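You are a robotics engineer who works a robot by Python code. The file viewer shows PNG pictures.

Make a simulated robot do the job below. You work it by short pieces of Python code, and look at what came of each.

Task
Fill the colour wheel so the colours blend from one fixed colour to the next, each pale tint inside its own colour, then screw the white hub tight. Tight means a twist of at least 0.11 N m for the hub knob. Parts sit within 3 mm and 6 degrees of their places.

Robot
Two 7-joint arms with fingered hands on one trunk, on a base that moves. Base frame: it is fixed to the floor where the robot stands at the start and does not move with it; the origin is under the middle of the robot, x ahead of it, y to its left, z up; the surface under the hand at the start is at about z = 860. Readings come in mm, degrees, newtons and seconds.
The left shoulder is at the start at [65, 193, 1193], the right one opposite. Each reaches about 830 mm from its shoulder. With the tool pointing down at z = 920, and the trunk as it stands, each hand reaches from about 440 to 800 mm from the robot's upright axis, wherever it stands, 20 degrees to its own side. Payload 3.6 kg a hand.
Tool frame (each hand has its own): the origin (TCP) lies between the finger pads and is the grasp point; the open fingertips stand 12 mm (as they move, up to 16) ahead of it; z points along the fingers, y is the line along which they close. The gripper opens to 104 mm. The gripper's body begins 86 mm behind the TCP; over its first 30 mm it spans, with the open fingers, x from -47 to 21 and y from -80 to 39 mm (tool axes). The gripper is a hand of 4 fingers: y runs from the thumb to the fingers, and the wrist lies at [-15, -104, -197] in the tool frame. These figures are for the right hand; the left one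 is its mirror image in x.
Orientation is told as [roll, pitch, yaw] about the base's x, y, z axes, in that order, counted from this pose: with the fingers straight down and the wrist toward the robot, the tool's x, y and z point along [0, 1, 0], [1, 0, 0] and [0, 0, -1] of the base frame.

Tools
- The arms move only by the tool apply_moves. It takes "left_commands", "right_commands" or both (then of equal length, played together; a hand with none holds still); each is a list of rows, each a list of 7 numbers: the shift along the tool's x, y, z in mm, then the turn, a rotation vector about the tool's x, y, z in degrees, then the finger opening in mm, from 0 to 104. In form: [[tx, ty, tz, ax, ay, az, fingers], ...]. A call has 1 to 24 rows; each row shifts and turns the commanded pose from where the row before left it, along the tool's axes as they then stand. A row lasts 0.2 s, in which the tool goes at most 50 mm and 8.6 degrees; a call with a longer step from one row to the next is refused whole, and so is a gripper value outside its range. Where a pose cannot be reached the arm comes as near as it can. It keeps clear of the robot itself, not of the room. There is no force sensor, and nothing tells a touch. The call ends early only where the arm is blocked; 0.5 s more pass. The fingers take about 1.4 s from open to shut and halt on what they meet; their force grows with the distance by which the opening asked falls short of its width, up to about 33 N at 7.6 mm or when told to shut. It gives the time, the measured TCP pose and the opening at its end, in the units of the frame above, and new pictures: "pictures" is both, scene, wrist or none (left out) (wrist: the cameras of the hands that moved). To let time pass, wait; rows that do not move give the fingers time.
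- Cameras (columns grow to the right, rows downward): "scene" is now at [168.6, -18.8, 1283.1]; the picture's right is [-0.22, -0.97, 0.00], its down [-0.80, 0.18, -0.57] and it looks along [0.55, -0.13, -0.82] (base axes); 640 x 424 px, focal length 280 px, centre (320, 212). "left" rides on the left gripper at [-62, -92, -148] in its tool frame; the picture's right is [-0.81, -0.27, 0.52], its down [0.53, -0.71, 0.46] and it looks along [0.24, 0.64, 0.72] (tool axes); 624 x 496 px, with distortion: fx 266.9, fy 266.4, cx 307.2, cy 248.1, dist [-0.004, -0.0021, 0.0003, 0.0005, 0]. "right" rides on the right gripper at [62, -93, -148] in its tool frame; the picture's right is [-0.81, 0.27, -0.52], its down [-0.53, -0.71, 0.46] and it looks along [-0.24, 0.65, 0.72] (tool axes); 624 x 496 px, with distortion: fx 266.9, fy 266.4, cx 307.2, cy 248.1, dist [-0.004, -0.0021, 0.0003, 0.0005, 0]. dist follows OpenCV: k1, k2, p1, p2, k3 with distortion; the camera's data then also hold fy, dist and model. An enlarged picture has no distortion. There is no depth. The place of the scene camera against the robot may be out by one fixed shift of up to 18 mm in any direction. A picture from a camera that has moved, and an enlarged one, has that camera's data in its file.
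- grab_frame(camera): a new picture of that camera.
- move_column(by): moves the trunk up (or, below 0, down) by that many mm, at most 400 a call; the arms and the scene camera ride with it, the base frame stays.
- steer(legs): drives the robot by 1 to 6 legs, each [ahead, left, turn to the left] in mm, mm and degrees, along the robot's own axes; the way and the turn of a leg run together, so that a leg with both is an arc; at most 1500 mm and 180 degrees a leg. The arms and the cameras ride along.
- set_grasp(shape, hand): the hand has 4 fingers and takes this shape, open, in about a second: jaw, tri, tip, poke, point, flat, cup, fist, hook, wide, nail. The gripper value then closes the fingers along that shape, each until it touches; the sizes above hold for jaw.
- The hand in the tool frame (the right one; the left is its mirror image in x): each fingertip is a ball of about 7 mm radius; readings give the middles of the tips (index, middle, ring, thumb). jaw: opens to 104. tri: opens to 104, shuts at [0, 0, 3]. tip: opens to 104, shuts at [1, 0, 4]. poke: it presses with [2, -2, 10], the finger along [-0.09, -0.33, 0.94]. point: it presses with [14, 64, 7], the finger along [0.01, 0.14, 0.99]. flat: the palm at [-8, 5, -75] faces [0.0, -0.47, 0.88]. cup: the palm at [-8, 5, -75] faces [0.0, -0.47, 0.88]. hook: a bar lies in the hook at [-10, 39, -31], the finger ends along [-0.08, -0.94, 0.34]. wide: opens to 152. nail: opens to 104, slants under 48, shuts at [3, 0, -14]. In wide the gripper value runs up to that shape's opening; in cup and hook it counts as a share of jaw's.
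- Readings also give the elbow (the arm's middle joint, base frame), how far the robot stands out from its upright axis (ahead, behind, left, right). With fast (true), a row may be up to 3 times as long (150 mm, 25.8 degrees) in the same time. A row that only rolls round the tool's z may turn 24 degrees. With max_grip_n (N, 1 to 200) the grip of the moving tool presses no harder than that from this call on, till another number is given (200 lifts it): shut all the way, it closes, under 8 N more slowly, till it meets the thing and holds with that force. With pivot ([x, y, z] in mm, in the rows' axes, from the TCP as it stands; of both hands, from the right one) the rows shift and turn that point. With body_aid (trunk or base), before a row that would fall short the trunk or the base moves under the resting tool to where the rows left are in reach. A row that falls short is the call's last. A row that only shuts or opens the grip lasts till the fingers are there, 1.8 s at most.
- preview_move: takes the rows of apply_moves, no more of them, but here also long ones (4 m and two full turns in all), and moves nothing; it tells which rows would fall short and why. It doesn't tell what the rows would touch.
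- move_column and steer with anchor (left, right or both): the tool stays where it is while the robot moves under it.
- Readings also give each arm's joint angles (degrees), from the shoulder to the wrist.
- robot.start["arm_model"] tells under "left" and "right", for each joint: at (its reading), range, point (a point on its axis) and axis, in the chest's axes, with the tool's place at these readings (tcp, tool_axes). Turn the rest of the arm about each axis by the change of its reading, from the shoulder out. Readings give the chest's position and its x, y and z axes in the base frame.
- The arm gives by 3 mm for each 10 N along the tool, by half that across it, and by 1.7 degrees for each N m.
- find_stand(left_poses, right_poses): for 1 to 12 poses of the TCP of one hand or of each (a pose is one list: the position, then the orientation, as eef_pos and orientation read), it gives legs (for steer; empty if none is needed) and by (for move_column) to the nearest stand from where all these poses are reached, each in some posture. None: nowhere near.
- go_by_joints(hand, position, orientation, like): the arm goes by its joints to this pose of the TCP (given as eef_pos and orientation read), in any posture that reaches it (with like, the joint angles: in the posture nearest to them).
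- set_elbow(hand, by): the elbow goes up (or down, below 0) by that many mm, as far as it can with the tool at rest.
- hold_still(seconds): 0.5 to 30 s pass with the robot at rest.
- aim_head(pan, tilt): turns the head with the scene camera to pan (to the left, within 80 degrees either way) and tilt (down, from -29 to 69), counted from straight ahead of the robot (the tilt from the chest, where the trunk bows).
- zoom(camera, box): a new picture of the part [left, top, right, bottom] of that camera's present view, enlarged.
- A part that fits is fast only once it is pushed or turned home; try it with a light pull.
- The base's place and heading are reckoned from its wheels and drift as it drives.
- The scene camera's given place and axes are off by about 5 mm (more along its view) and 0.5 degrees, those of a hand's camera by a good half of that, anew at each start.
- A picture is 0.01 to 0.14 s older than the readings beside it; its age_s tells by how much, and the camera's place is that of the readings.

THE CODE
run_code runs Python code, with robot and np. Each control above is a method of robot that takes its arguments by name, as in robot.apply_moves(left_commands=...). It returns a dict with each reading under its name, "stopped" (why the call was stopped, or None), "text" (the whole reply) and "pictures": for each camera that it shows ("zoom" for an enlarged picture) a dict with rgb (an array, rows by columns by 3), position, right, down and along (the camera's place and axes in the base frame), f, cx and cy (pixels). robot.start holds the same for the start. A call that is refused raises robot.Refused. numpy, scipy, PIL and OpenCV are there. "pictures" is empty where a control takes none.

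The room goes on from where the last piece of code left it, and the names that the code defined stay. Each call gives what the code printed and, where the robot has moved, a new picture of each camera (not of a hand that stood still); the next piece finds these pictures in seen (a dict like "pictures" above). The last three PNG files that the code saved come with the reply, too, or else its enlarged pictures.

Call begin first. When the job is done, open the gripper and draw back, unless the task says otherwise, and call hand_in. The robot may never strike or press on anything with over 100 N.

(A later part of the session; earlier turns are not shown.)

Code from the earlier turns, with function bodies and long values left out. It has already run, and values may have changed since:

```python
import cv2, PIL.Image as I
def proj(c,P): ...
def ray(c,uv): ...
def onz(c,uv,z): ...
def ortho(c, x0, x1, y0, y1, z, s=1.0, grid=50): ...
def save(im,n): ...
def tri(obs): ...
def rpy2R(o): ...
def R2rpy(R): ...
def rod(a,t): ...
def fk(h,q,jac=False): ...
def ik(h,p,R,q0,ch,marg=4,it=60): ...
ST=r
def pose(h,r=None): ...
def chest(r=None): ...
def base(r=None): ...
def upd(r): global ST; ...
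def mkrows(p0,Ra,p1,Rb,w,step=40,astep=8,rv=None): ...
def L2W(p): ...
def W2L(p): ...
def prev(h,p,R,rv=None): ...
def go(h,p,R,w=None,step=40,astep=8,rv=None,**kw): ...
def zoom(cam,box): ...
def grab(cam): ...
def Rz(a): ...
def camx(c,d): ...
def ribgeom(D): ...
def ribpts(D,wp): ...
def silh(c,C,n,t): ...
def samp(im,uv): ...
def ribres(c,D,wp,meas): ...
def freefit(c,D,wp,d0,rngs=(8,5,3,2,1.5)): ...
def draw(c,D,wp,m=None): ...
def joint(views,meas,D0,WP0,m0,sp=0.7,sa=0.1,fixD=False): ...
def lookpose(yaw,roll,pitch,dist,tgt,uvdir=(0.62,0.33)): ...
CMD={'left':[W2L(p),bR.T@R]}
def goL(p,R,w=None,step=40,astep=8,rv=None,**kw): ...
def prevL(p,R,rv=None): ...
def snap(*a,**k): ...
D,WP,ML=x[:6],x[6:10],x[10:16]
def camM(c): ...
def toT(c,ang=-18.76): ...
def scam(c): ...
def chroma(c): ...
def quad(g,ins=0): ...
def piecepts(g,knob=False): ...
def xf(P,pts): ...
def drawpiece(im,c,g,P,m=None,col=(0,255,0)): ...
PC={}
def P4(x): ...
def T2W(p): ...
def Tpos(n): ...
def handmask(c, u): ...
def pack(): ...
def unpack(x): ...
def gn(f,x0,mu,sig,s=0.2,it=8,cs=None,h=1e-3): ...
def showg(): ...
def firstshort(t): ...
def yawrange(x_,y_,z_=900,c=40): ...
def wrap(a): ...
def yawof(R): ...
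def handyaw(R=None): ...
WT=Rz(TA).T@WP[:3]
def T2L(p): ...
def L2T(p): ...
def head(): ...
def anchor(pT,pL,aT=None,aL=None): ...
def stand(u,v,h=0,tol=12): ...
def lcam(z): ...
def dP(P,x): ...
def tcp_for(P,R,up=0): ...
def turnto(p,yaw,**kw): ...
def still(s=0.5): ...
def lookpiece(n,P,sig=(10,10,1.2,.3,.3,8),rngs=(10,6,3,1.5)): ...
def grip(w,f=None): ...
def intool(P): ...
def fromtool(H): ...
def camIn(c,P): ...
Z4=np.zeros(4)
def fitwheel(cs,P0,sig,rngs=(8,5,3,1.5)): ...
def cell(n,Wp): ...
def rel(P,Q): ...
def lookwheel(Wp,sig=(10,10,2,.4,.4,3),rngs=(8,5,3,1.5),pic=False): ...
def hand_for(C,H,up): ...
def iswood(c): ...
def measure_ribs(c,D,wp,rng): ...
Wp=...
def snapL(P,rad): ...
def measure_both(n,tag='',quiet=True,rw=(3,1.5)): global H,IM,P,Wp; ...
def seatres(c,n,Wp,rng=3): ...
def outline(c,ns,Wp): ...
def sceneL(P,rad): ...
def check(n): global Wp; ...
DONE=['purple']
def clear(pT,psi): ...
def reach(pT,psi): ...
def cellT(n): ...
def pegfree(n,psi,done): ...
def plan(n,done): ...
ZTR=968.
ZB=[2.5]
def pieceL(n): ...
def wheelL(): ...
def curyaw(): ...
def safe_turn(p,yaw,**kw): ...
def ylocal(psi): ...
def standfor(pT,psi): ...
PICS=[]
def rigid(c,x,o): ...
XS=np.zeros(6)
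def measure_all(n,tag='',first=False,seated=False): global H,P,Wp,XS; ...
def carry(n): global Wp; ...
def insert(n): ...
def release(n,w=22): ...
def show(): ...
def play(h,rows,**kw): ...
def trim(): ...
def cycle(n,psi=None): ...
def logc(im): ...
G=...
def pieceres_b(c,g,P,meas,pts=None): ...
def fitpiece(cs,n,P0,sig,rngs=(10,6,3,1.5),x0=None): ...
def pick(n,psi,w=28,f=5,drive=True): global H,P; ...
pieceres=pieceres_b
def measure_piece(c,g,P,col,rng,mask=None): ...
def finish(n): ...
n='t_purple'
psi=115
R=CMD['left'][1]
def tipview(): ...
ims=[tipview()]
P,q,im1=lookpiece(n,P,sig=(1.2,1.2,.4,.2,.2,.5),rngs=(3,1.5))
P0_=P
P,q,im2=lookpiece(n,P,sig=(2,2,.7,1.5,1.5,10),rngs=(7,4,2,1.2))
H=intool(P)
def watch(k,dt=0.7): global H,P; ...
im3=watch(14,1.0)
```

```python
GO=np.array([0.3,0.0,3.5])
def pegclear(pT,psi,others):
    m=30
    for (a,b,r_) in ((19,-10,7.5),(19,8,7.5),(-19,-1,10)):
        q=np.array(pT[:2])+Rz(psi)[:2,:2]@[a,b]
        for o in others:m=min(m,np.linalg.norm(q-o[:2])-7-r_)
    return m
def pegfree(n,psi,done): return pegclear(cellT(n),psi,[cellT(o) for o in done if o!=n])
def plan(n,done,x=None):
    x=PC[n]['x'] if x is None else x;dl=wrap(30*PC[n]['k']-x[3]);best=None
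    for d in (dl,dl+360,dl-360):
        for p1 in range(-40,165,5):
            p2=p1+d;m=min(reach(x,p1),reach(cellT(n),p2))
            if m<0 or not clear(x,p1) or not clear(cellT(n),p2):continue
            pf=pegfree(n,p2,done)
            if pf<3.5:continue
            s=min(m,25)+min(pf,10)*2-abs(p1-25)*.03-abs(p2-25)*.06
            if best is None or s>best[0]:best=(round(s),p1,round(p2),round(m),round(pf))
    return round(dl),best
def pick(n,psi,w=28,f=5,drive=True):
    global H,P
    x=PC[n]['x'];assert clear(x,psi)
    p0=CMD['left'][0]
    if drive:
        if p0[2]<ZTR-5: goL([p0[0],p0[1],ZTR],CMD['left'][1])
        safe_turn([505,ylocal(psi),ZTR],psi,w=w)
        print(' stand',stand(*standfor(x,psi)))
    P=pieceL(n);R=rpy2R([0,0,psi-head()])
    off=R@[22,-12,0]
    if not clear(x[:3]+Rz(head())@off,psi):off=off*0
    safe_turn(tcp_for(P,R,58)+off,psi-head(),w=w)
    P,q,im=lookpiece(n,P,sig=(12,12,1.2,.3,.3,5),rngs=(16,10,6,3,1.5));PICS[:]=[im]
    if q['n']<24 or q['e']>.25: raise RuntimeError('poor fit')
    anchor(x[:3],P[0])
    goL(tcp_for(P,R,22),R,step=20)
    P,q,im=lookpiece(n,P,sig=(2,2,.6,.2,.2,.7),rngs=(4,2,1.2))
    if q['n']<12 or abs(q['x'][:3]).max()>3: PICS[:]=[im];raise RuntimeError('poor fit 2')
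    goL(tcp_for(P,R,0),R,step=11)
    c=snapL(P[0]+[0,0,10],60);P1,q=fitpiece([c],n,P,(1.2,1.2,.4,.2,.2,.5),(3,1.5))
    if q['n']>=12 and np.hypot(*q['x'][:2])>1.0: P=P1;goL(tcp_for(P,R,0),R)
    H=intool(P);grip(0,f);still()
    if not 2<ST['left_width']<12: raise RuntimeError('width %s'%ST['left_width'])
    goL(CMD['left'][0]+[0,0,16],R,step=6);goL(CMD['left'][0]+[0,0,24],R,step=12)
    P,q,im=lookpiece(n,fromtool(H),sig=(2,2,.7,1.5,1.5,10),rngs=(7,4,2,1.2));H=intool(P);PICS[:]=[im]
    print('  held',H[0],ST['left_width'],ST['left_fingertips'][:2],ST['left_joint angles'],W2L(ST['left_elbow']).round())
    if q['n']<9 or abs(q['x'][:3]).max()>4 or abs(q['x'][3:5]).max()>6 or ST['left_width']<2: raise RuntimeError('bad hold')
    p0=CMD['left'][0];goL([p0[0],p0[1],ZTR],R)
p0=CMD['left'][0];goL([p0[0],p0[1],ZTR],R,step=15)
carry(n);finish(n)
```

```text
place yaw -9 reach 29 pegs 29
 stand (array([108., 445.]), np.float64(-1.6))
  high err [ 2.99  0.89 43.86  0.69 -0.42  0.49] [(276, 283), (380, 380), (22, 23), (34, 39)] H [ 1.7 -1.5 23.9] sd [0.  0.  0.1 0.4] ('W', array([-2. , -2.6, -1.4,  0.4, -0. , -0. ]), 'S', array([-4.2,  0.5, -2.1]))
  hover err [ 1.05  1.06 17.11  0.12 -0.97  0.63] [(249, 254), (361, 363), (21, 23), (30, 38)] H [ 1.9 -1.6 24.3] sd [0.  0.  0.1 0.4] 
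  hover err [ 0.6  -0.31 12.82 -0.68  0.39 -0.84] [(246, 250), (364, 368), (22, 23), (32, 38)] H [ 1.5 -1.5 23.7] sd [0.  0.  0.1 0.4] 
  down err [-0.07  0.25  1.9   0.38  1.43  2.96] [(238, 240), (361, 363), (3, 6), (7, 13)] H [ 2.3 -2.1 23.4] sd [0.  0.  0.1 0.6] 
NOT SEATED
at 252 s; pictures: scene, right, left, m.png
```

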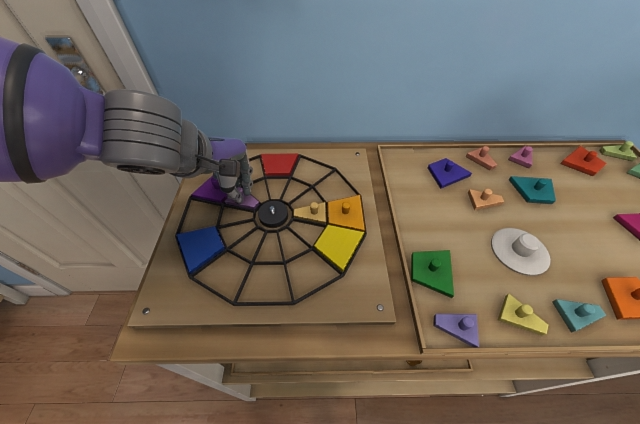

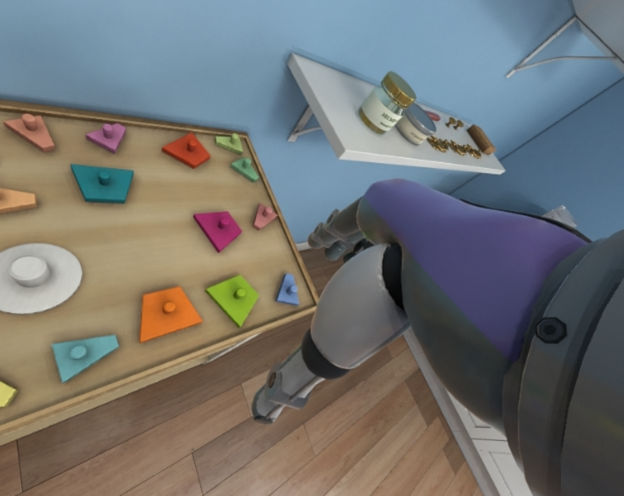

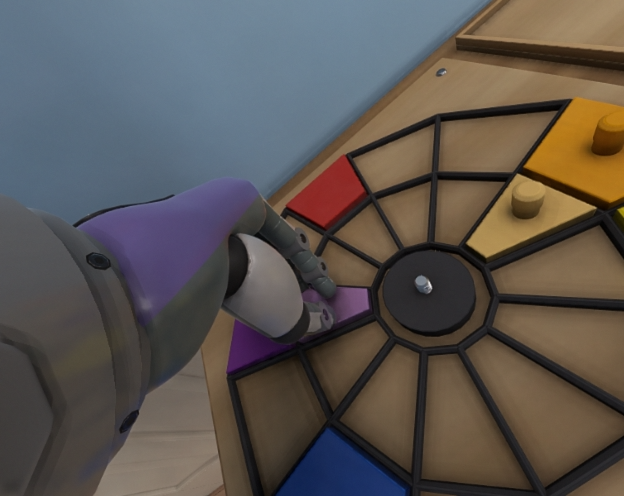

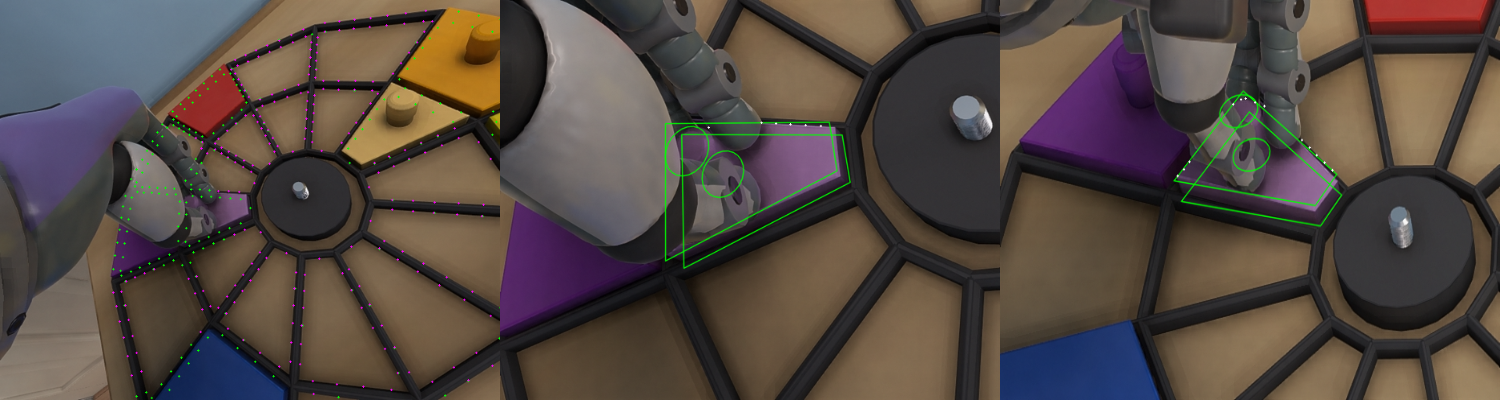

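```python
def insert(n):
    for it,up in enumerate([17,13,13,13,13,13]):
        p,R=hand_for(cell(n,Wp),H,up);goL(p,R,step=14,astep=5)
        e,cnt=measure_all(n,'hover')
        if cnt[2][0]+cnt[3][0]<20 or cnt[2][0]<6: raise RuntimeError('poor fit')
        if np.hypot(e[0],e[1])<1.2 and abs(e[5])<2.5 and abs(e[3:5]).max()<2:break
    else: raise RuntimeError('no alignment')
    C=cell(n,Wp);p,R=hand_for(C,H,9);p0,Ra=CMD['left']
    play('left',mkrows(p0,Ra,p,R,0,14,5)+mkrows(p,R,p-C[1]@[0,0,9.8],R,0,5,5))
    e,cnt=measure_all(n,'down',seated=True)
    return np.hypot(e[0],e[1])<2.5 and abs(e[2])<3.2 and abs(e[3:5]).max()<4 and abs(e[5])<5
def release(n,w=20):
    grip(w);R=CMD['left'][1];print('  opened',ST['left_width'])
    goL(CMD['left'][0]+[0,0,20],R,step=7);goL(CMD['left'][0]+[0,0,45]+R@[18,-10,0],R)
    im=check(n);PICS.append(cv2.resize(im,(1106,400)))
    if n not in DONE:DONE.append(n)
release(n);show()
```

```text
opened 23.5
  seat t_purple hand {0: (-1.3, -1.3), 1: (-0.0, -0.0)} 289 scene {0: (-1.6, -1.6), 1: (-2.5, -0.9)} 376 [3.78 1.74 1.98]
at 255 s; pictures: scene, left, m.png
```

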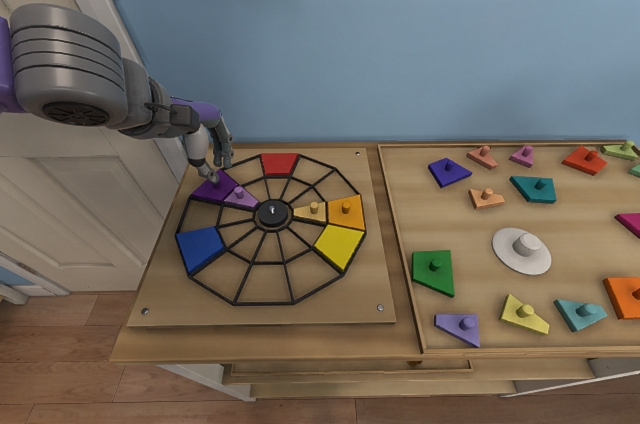

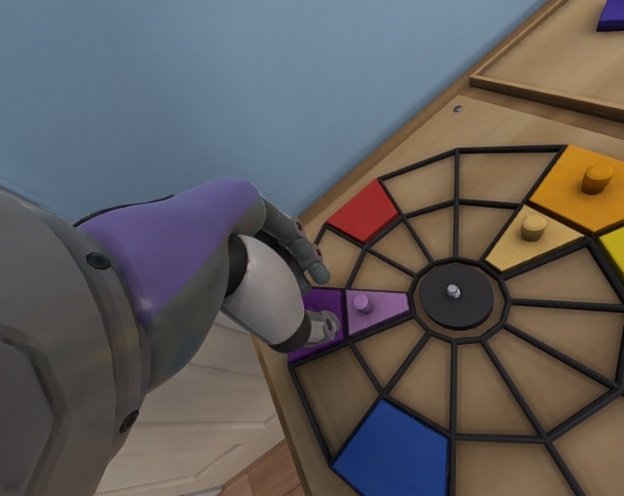

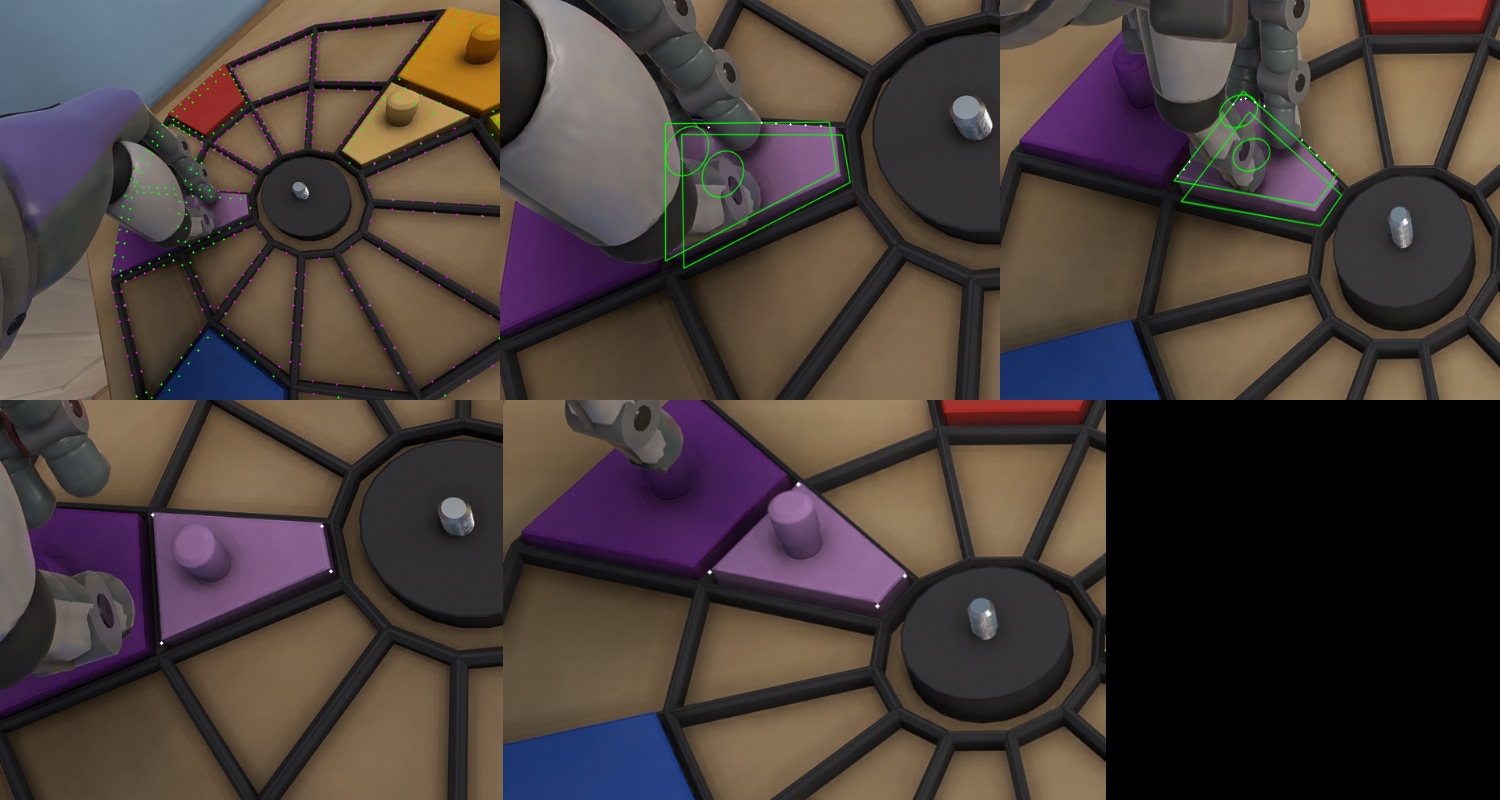

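```python
print(plan('green',DONE));cycle('green')
```

```text
(-77, (43, 100, 23, 60, 30))
 trim [ 0.16 -0.01  1.14 -0.27 -0.13 -0.18]
green pick yaw 100
 stand (array([-17.,  45.]), np.float64(-1.7))
  look green d [ 3.29 -2.96  0.16  0.01  0.04 -0.05] n 44 e 0.03
  look green d [ 0.59 -0.6  -0.01  0.   -0.    0.05] n 32 e 0.01
  look green d [ 0.43 -0.97 -0.11 -0.29 -0.13  3.87] n 21 e 0.03
  held [ 0.08 -1.04 24.61] 5.6 [[-9.0, 7.6, 3.8], [9.4, 8.6, 4.5]] [127.0, 30.5, -118.8, 94.0, -93.0, 101.6, -18.1] [ 347.  330. 1241.]
 place yaw 21 reach 61 pegs 30
 stand (array([-45., 341.]), np.float64(0.0))
  high err [ 4.16 -3.24 43.07  0.3  -1.53  2.19] [(258, 265), (268, 278), (21, 21), (38, 38)] H [ 0.5 -2.  24.1] sd [0.1 0.  0.1 0.2] ('W', array([ 2.8, -4.8, -0.8, -0.1,  0.1, -0.7]), 'S', array([-3.1, -2.8,  3.6]))
  hover err [ 0.05  1.2  17.71  0.09 -0.31  0.14] [(236, 241), (231, 244), (21, 21), (38, 38)] H [ 0.5 -2.1 23.9] sd [0.1 0.  0.1 0.2] 
  hover err [-0.19 -0.44 14.28  0.13  0.01 -0.14] [(240, 241), (242, 257), (21, 21), (38, 38)] H [ 0.5 -2.2 23.7] sd [0.1 0.  0.1 0.2] 
  down err [-0.94  0.13  0.9  -0.76 -0.36  0.34] [(232, 233), (235, 249), (4, 4), (13, 13)] H [ 0.8 -1.6 23.9] sd [0.1 0.  0.1 0.9] 
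  opened 24.1
  seat green hand {0: (-0.0, -0.1), 3: (-0.8, -0.8)} 268 scene {0: (-1.0, -1.1), 3: (-1.4, -1.4)} 277 [2.28 1.2  3.18]
at 285 s; pictures: scene, right, left, m.png
```

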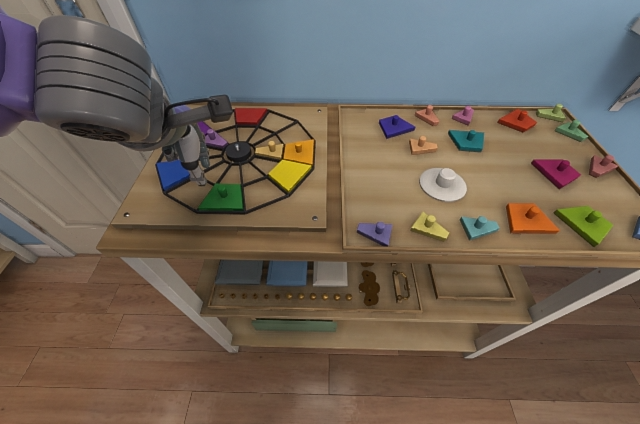

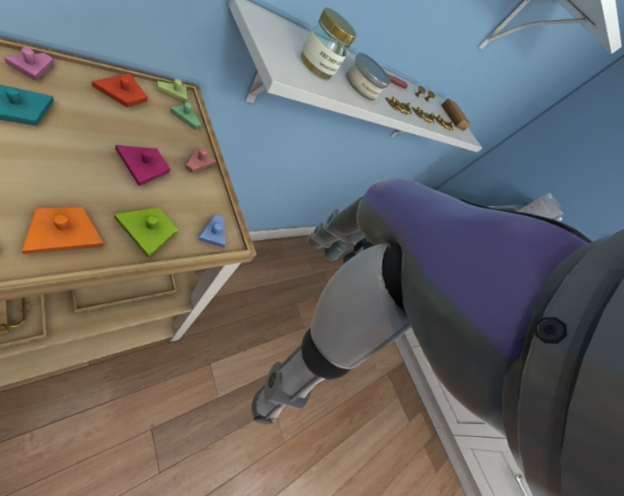

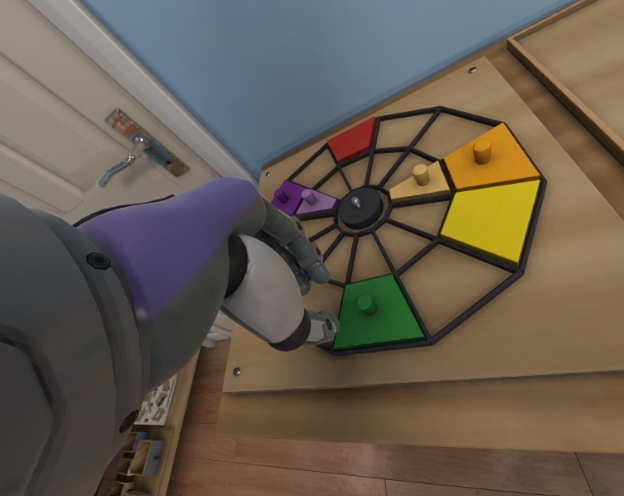

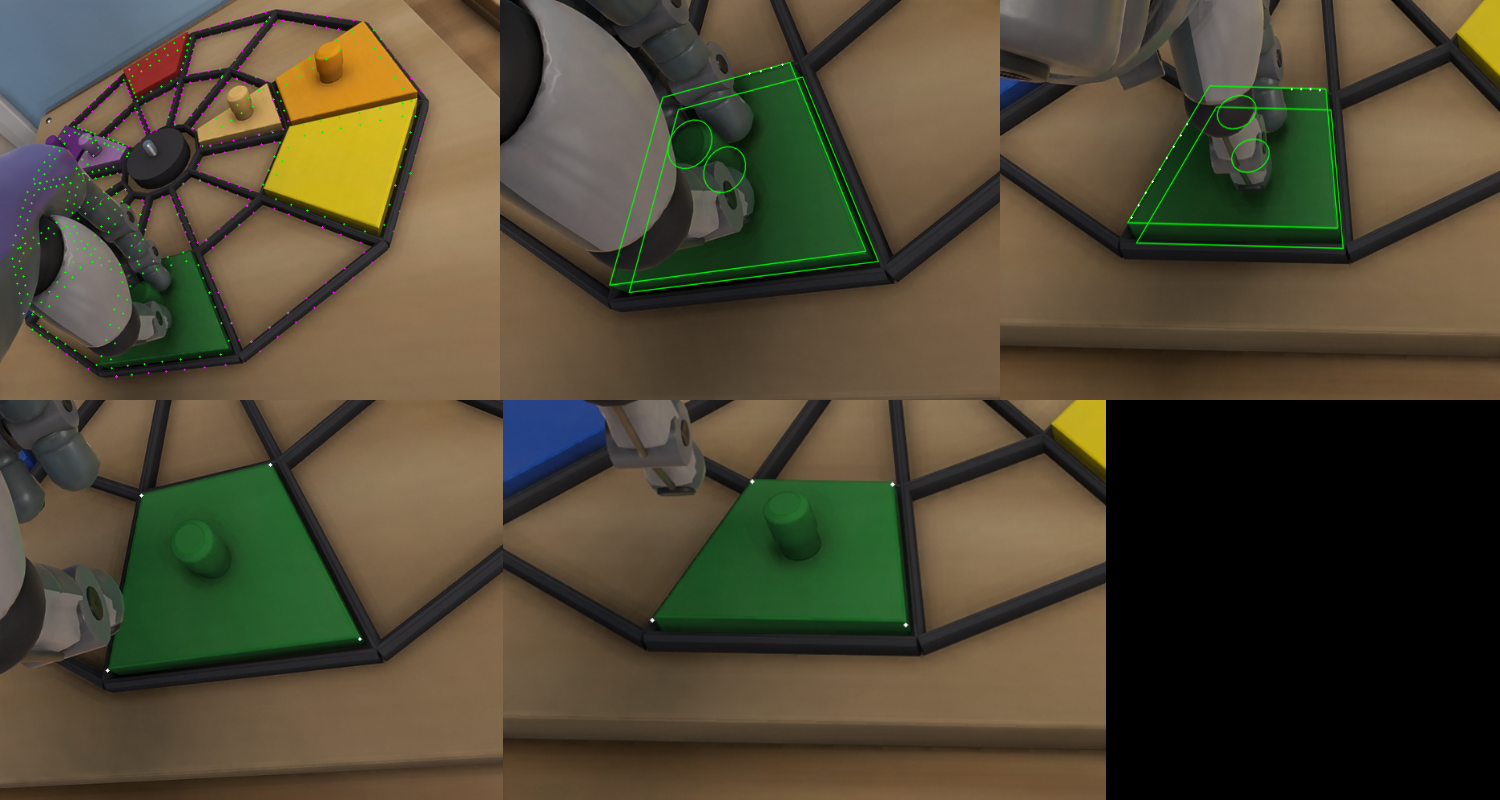

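```python
SPOT=np.array([545.,205,866.4])
def stageplan(n):
    x=PC[n]['x'];best=None
    for p1 in range(-30,135,5):
        m1=reach(x,p1)
        if m1<0 or not clear(x,p1):continue
        for ps in range(-15,125,10):
            pl=plan(n,DONE,np.r_[SPOT,wrap(x[3]+ps-p1)])[1]
            if pl is None:continue
            s=min(m1,25)+pl[0]-abs(p1-35)*.04-abs(ps-35)*.04
            if best is None or s>best[0]:best=(round(s,1),p1,ps,pl)
    return best
def putdown(n,ps):
    global P,H
    zt=866.4+ZB[0] if ZTRAY[0] is None else ZTRAY[0]
    safe_turn([505,CMD['left'][0][1],ZTR],curyaw())
    print(' stand',stand(*standfor(SPOT,ps)))
    R=rpy2R([0,0,ps-head()]);safe_turn([505,ylocal(ps),ZTR],ps-head())
    t=T2L(SPOT);t[2]=zt
    goL(t-R@H[0]+[0,0,12],R,step=25)
    P,q,im=lookpiece(n,fromtool(H),sig=(2,2,.7,1.5,1.5,10),rngs=(6,3,1.2));H=intool(P)
    if q['n']<9:PICS[:]=[im];raise RuntimeError('lost')
    goL(t-R@H[0]+[0,0,-0.7],R,step=4)
    P=fromtool(H);grip(26)
    goL(CMD['left'][0]+[0,0,20],R,step=7);goL(CMD['left'][0]+[0,0,45],R)
    PC[n]['x']=np.r_[L2T(P[0])[:2],866.4,wrap(yawof(P[1])+head())]
ZTRAY=[None]
def staged(n,p1=None,ps=None):
    trim();b=stageplan(n);print(n,'stage',b)
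    p1=b[1] if p1 is None else p1;ps=b[2] if ps is None else ps
    try:
        pick(n,p1);ZTRAY[0]=P[0][2]-40
        putdown(n,ps)
    finally: show()
    print(plan(n,DONE))
    return cycle(n)
for n in PC:
    if n not in DONE: print(n,plan(n,DONE),end='; ')
print()
staged('t_indigo')
```

```text
indigo (-115, (28, 90, -25, 13, 30)); t_ro (-55, (43, 55, 0, 27, 30)); t_mag (-110, None); redor (-66, (42, 65, -1, 26, 30)); t_lime (-51, None); t_green (151, (17, -25, 126, 5, 24)); t_or (-147, (25, 130, -17, 21, 5)); teal (156, (30, -15, 141, 19, 30)); t_red (48, (43, -10, 38, 30, 30)); magenta (-76, (40, 135, 59, 25, 30)); t_indigo (-164, (17, 145, -19, 15, 4)); t_yellow (-173, (7, 155, -18, 5, 4)); t_teal (56, (43, -15, 41, 25, 30)); orange (119, (39, -15, 104, 25, 30)); lime (96, (40, -5, 91, 35, 30)); t_blue (-33, (44, 45, 12, 52, 30)); 
 trim [ 0.77 -0.05  0.23 -0.04 -0.28 -0.27]
t_indigo stage (np.float64(62.2), -15, 105, (42, -15, 61, 25, 13))
 stand (array([-100.,  120.]), np.float64(0.6))
  look t_indigo d [-1.53 -3.4  -0.23 -0.02 -0.01 -0.06] n 47 e 0.05
  look t_indigo d [ 0.74 -0.43  0.02  0.01  0.   -0.18] n 22 e 0.03
  look t_indigo d [ 1.77 -0.51  0.09 -0.05  0.25  0.49] n 16 e 0.02
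  held [ 0.28  1.84 24.41] 8.0 [[-8.9, 11.7, 3.2], [9.1, 11.0, 3.2]] [133.7, 45.5, -123.0, 121.7, -130.2, 51.9, -101.4] [ 294.  396. 1244.]
 stand (array([37., -3.]), np.float64(0.5))
  look t_indigo d [ 0.04  0.1  -0.04 -0.17  0.05  0.14] n 16 e 0.01
(76, (42, -15, 61, 25, 13))
 trim [-1.98 -1.88  1.33  0.11  0.01  0.09]
t_indigo pick yaw -15
 stand (array([41., 76.]), np.float64(0.4))
  look t_indigo d [-4.12 -4.29 -0.39 -0.02  0.02 -0.08] n 48 e 0.04
  look t_indigo d [-0.17 -1.18 -0.12  0.01  0.01 -0.07] n 38 e 0.02
  look t_indigo d [-0.34 -1.46 -0.02 -0.01 -0.04  5.05] n 25 e 0.01
  held [-1.19  0.06 24.52] 6.7 [[-9.0, 8.9, 4.3], [9.4, 9.9, 4.1]] [129.6, 47.1, -120.8, 120.1, -131.1, 51.7, -104.0] [ 290.  403. 1238.]
 place yaw 56 reach 96 pegs 11
 stand (array([ 79., 373.]), np.float64(0.7))
  high err [-9.87  5.3  42.66 -0.09  0.12 -0.27] [(217, 218), (335, 342), (25, 26), (35, 39)] H [-1.4 -0.4 24.3] sd [0.  0.  0.1 0.3] ('W', array([ 5.1,  9.3, -0.5,  0. ,  0.1, -0.1]), 'S', array([-5.6,  2.8, -0.9]))
  hover err [-0.37  0.31 17.5  -0.06  0.07 -0.26] [(172, 174), (319, 324), (25, 26), (36, 39)] H [-1.3 -0.5 23.9] sd [0.  0.  0.1 0.3] 
  down err [ 0.25 -2.11  1.18 -1.23 -1.18 -2.12] [(158, 161), (309, 316), (0, 0), (11, 14)] H [-2.8 -0.5 23.8] sd [0.  0.  0.1 0.7] 
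  opened 23.3
  seat t_indigo hand {0: (-0.7, -0.7), 1: (-1.5, -1.5)} 212 scene {0: (-1.0, -1.1), 1: (-1.0, -0.9)} 325 [ 7.27 -2.43  0.83]
at 335 s; pictures: scene, right, left, m.png
```

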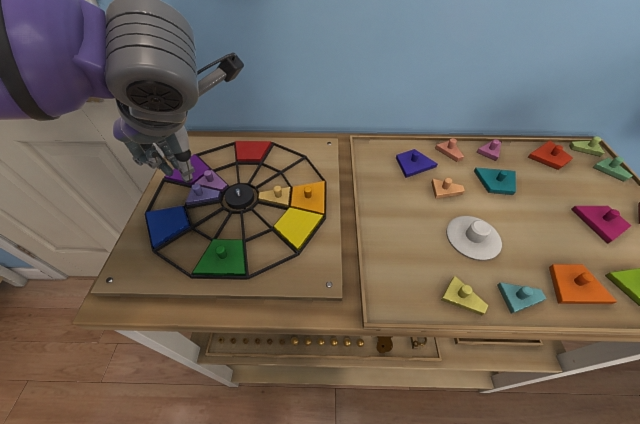

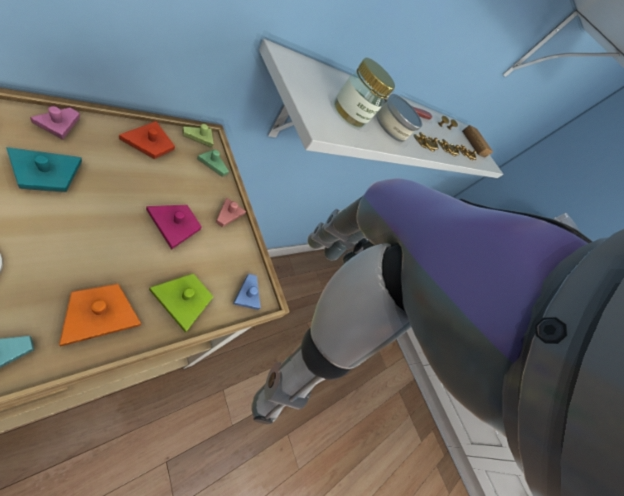

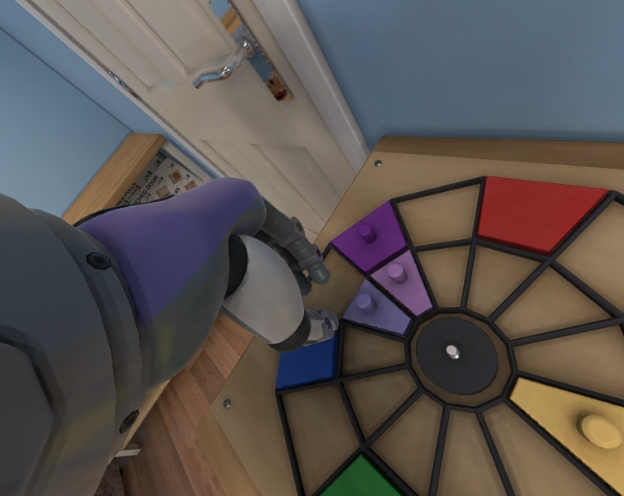

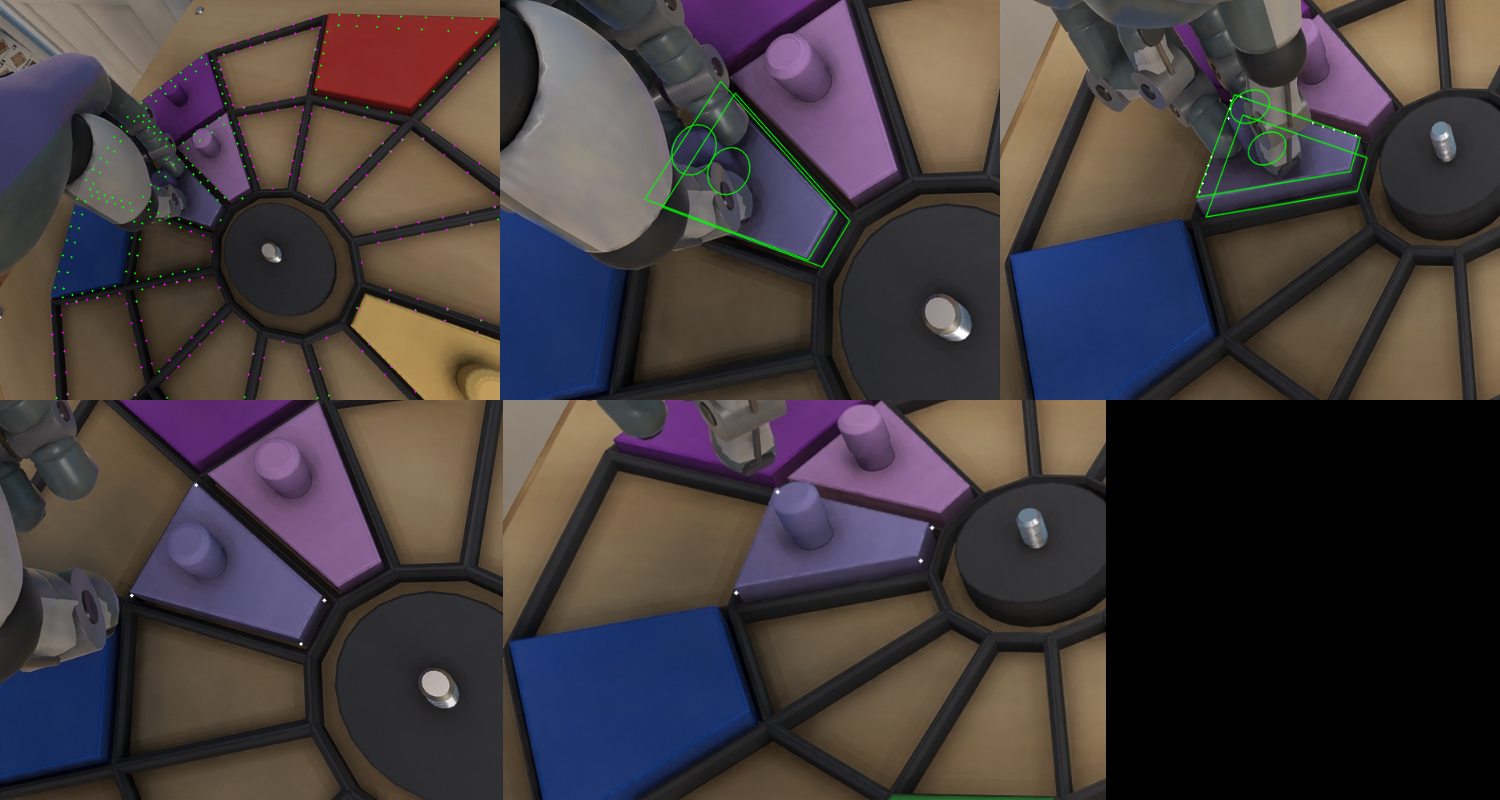

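```python
staged('t_yellow')
```

```text
trim [ 2.82 -0.89  0.35  0.   -0.09 -0.01]
t_yellow stage (62.6, -5, 105, (42, -15, 62, 25, 13))
 stand (array([-90.,  16.]), np.float64(1.0))
  look t_yellow d [-8.82 -8.07  0.31  0.01 -0.02  0.64] n 48 e 0.04
  look t_yellow d [ 0.05  0.21  0.13  0.01 -0.02  0.  ] n 37 e 0.04
  look t_yellow d [-1.13  0.01 -0.09  0.02  0.04  7.16] n 23 e 0.04
  held [ 0.19 -1.12 24.59] 5.0 [[-8.9, 6.3, 3.9], [9.0, 9.5, 4.4]] [128.7, 46.3, -119.0, 122.3, -133.0, 60.0, -93.9] [ 302.  401. 1236.]
 stand (array([42., -3.]), np.float64(0.5))
  look t_yellow d [-0.92 -0.8  -0.01 -0.2  -0.11  0.21] n 23 e 0.07
(69, (42, -15, 54, 25, 10))
 trim [ 1.27 -0.55 -0.33  0.01  0.11 -0.58]
t_yellow pick yaw -15
 stand (array([42., 76.]), np.float64(0.2))
  look t_yellow d [ 4.38 -4.91 -0.12  0.01  0.04 -0.87] n 48 e 0.02
  look t_yellow d [ 0.27  0.77  0.12  0.   -0.02 -0.1 ] n 30 e 0.04
  look t_yellow d [-0.05 -0.34 -0.01  0.03 -0.02  2.94] n 13 e 0.01
  held [-0.04  0.04 24.51] 4.7 [[-9.0, 6.9, 3.6], [9.0, 8.5, 3.0]] [132.7, 47.0, -122.8, 121.0, -131.0, 51.4, -102.0] [ 286.  408. 1237.]
 place yaw 52 reach 92 pegs 10
 stand (array([ 47., 244.]), np.float64(0.2))
  high err [ 9.05  7.59 41.53  2.54  1.58 -1.35] [(204, 208), (230, 235), (7, 8), (11, 17)] H [-14.3   2.2  24.3] sd [0.  0.  0.1 1. ] ('W', array([11.7,  4. ,  0.5,  0. ,  0.3, -1. ]), 'S', array([ 4.9, -3.9, -0.2]))
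Traceback (most recent call last):
  File "code50", line 36, in staged
    return cycle(n)
  File "code35", line 26, in cycle
    trim();return _cycle(n,psi)
                  ~~~~~~^^^^^^^
  File "code34", line 116, in cycle
    pick(n,psi);carry(n)
                ~~~~~^^^
  File "code34", line 90, in carry
    if cnt[0][0]+cnt[1][0]<60 or cnt[2][0]<10 or cnt[1][0]<.75*cnt[1][1] or cnt[0][0]<.6*cnt[0][1]: raise RuntimeError('poor fit')
                                                                                                    ^^^^^^^^^^^^^^^^^^^^^^^^^^^^^^
RuntimeError: poor fit
at 379 s; pictures: scene, right, left, m.png
```

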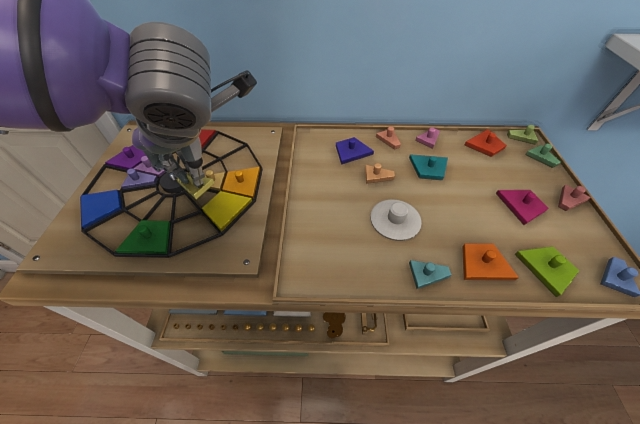

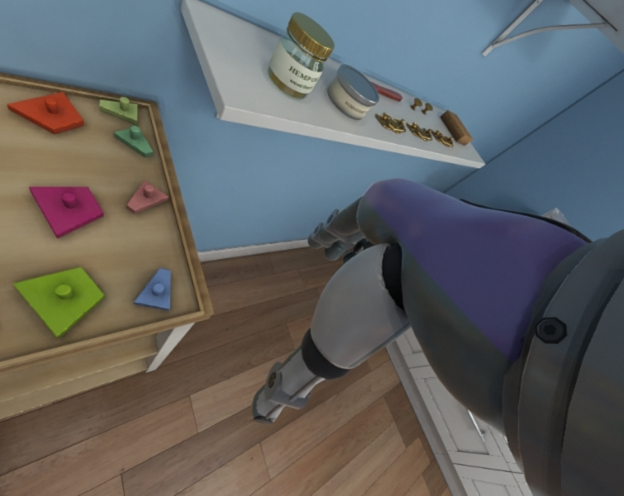

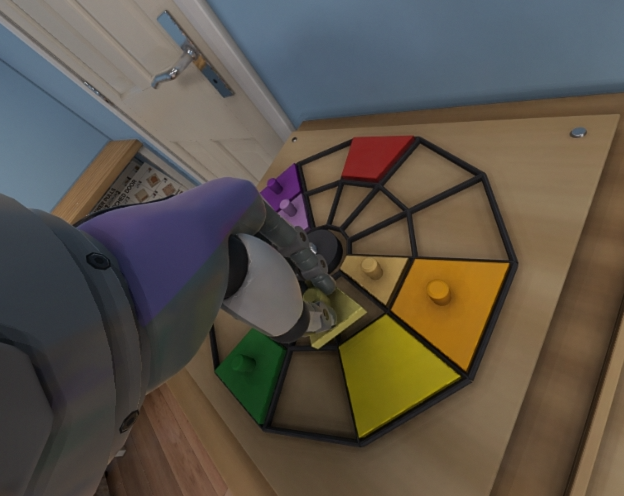

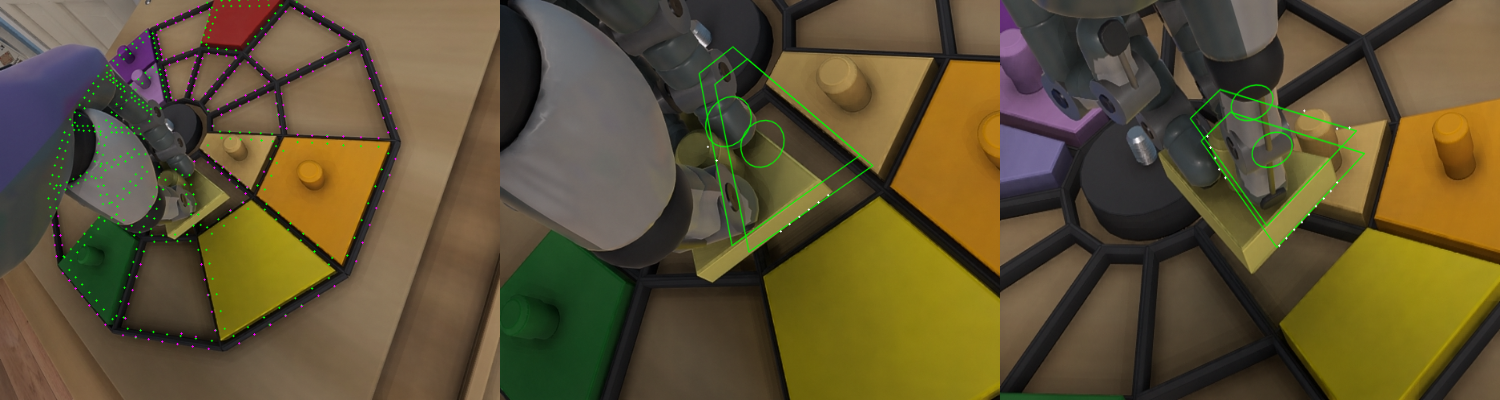

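```python
def measure_all(n,tag='',first=False,seated=False):
    global Wp,H,P,XS
    P0=fromtool(H);W0=Wp;pc=PC[n];g=G[pc['kind']];pts=piecepts(g)
    hw=snapL(W0[0],172);hp=snapL(P0[0]+[0,0,10],58);sw=sceneL(W0[0],180);sp=sceneL(P0[0]+[0,0,5],62)
    o=W0[0];x=np.r_[np.zeros(12),XS];mu=x.copy();E0=(np.zeros(0,int),np.zeros((0,2)))
    if first:
        Ws,q=fitwheel([rigid(sw,XS,o)],W0,(12,12,2,.3,.3,2),(14,10,6,3));x[:6]=q['x'];mu[:2]=x[:2];mu[5]=x[5]
    sig=np.r_[(5,5,1.5,.25,.25,1.) if first else (1.2,1.2,.8,.2,.2,.3),1.,1.,.5,1.2,1.2,4,(5,5,3,.3,.3,.5) if first else (1.2,1.2,1,.2,.2,.2)]
    for rw,rg in (((9,0),(5,0),(2.5,3.5),(1.5,2),(1.3,1.2)) if first else ((3,0),(2,3),(1.3,1.8),(1.3,1.2))):
        Wx,Px=dP(W0,x[:6]),dP(P0,x[6:12]);a,b=rigid(sw,x[12:],o),rigid(sp,x[12:],o)
        i,M=measure_ribs(camIn(hw,Wx),D,Z4,rw);k=~handmask(hw,M) if len(i) else np.zeros(0,bool);m1=(i[k],M[k])
        m2=measure_ribs(camIn(a,Wx),D,Z4,min(rw,4))
        m3,m4=(measure_piece(hp,g,Px,pc['col'],rg,handmask),measure_piece(b,g,Px,pc['col'],rg)) if rg else (E0,E0)
        if seated:
            def top(c,m):
                if len(m[0])==0:return m
                Cc,nn,t=xf(Px,pts);j=silh(c,Cc[m[0]],nn[m[0]],t[m[0]])[3];return m[0][j==1],m[1][j==1]
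            m3,m4=top(hp,m3),top(b,m4)
        def f(y,sep=False):
            Wx,Px=dP(W0,y[:6]),dP(P0,y[6:12])
            r=[ribres(camIn(hw,Wx),D,Z4,m1),ribres(camIn(rigid(sw,y[12:],o),Wx),D,Z4,m2),pieceres(hp,g,Px,m3,pts)*.7,pieceres(rigid(sp,y[12:],o),g,Px,m4,pts)*.7]
            return r if sep else np.concatenate(r)
        x,sd,r=gn(f,x,mu,sig,s=.3,cs=max(.3,(rg*.7 or rw)/3),it=5)
    cnt=[(int((abs(r)<.45).sum()),len(r)) for r in f(x,True)]
    Wp,P,XS=dP(W0,x[:6]),dP(P0,x[6:12]),x[12:];Hn=intool(P);e=rel(P,cell(n,Wp))
    print(f'  {tag} err',e.round(1),cnt,'H',Hn[0].round(1),'dyaw',x[11].round(1),('W',x[[0,1,2,5]].round(1),'S',XS[:3].round(1)) if first else '')
    b=rigid(sp,XS,o)
    PICS[:]=[cv2.resize(i_,(500,400)) for i_ in (draw(camIn(hw,Wp),D,Z4,m1),drawpiece(hp['rgb'].copy(),hp,g,P,m3),drawpiece(sp['rgb'].copy(),b,g,P,m4))]
    if not seated and abs(Hn[0][:2]).max()>5: raise RuntimeError('piece fit ran away')
    H=Hn
    return e,cnt
def carry(n):
    global Wp
    cT=cellT(n);psi=curyaw()+wrap(30*PC[n]['k']-head()-yawof(fromtool(H)[1]))
    if psi>175:psi-=360
    if psi<-70:psi+=360
    print(' place yaw',round(psi),'reach',round(reach(cT,psi)),'pegs',round(pegfree(n,psi,DONE)))
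    assert clear(cT,psi) and reach(cT,psi)>-8 and pegfree(n,psi,DONE)>2
    safe_turn([505,CMD['left'][0][1],ZTR],curyaw())
    print(' stand',stand(*standfor(cT,psi)))
    safe_turn([505,ylocal(psi),ZTR],psi)
    Wp=wheelL();p,R=hand_for(cell(n,Wp),H,42);safe_turn(p,psi)
    arrive(n)
def arrive(n):
    e,cnt=measure_all(n,'high',first=True)
    if cnt[0][0]+cnt[1][0]<60 or cnt[2][0]<7 or cnt[1][0]<.75*cnt[1][1] or cnt[0][0]<.6*cnt[0][1]: raise RuntimeError('poor fit')
    anchor(WT,Wp[0],0,yawof(Wp[1]));ZB[0]=.5*ZB[0]+.5*(Wp[0][2]-WT[2])
n='t_yellow'
H=(np.array([-0.04,0.04,24.5]),CMD['left'][1].T@cell(n,wheelL())[1])
try: arrive(n)
finally: show()
```

```text
high err [ 9.7 -6.9 41.3 -1.2  0.3  2.6] [(206, 210), (231, 236), (11, 12), (28, 30)] H [-0.  -0.  24.4] dyaw 1.6 ('W', array([ 0., -0.,  0., -0.]), 'S', array([ 5. , -4. , -0.2]))
at 379 s; pictures: m.png
```

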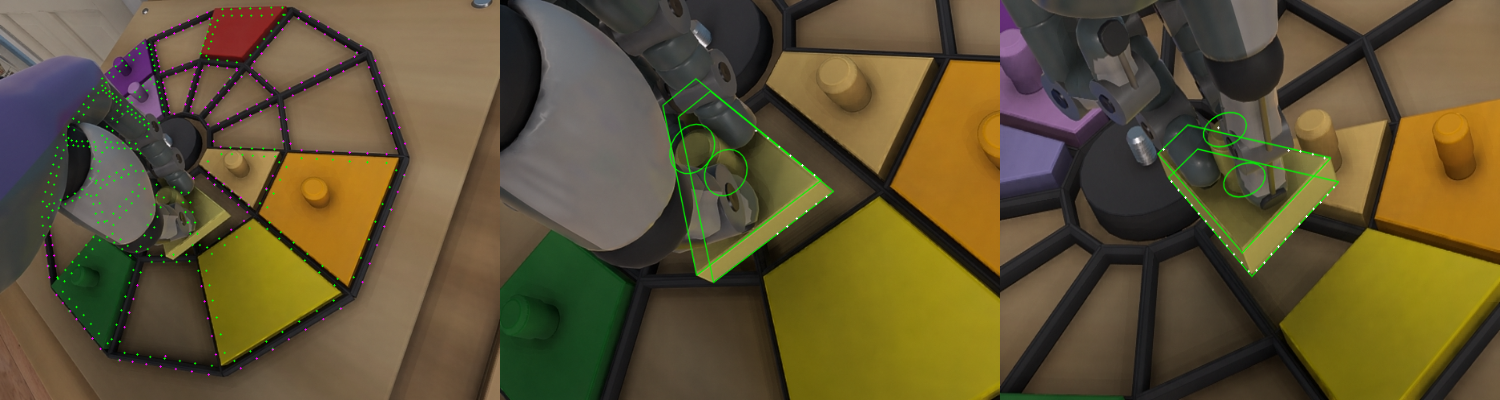

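```python
def insert(n):
    for it,up in enumerate([17,13,13,13,13,13]):
        p,R=hand_for(cell(n,Wp),H,up)
        if it==0 and CMD['left'][0][2]>p[2]+15:
            p0,Ra=CMD['left'];pm=p+[0,0,19]
            play('left',mkrows(p0,Ra,pm,R,0,10,5)+mkrows(pm,R,p,R,0,10,5))
        else: goL(p,R,step=14,astep=5)
        e,cnt=measure_all(n,'hover')
        if cnt[2][0]+cnt[3][0]<18 or cnt[2][0]<5: raise RuntimeError('poor fit')
        if np.hypot(e[0],e[1])<(1.2 if it else .8) and abs(e[5])<2 and abs(e[3:5]).max()<2:break
    else: raise RuntimeError('no alignment')
    C=cell(n,Wp);p,R=hand_for(C,H,9);p0,Ra=CMD['left']
    play('left',mkrows(p0,Ra,p,R,0,14,5)+mkrows(p,R,p-C[1]@[0,0,9.8],R,0,5,5))
    e,cnt=measure_all(n,'down',seated=True)
    return np.hypot(e[0],e[1])<2.5 and abs(e[2])<3.2 and abs(e[3:5]).max()<4 and abs(e[5])<5
finish('t_yellow')
```

```text
hover err [-1.1 -0.7 17.1  0.   0.1  0.3] [(192, 198), (221, 228), (12, 12), (28, 30)] H [-0.1 -0.1 24.4] dyaw 0.2 
  hover err [-0.  -0.1 13.5  0.  -0.1 -0.1] [(187, 195), (217, 225), (12, 12), (28, 30)] H [-0.1 -0.2 24.3] dyaw 0.1 
  down err [ 0.3  0.5  0.8  0.5 -0.8  1. ] [(172, 179), (203, 209), (6, 6), (4, 5)] H [ 0.2 -0.4 24.3] dyaw 1.0 
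  opened 24.2
  seat t_yellow hand {0: (-0.4, -0.4), 2: (-0.9, -0.8), 3: (-1.6, -1.6)} 212 scene {2: (-1.3, -1.2), 3: (-1.8, -1.7)} 241 [-5.24  4.55 -7.22]
at 386 s; pictures: scene, left, m.png
```

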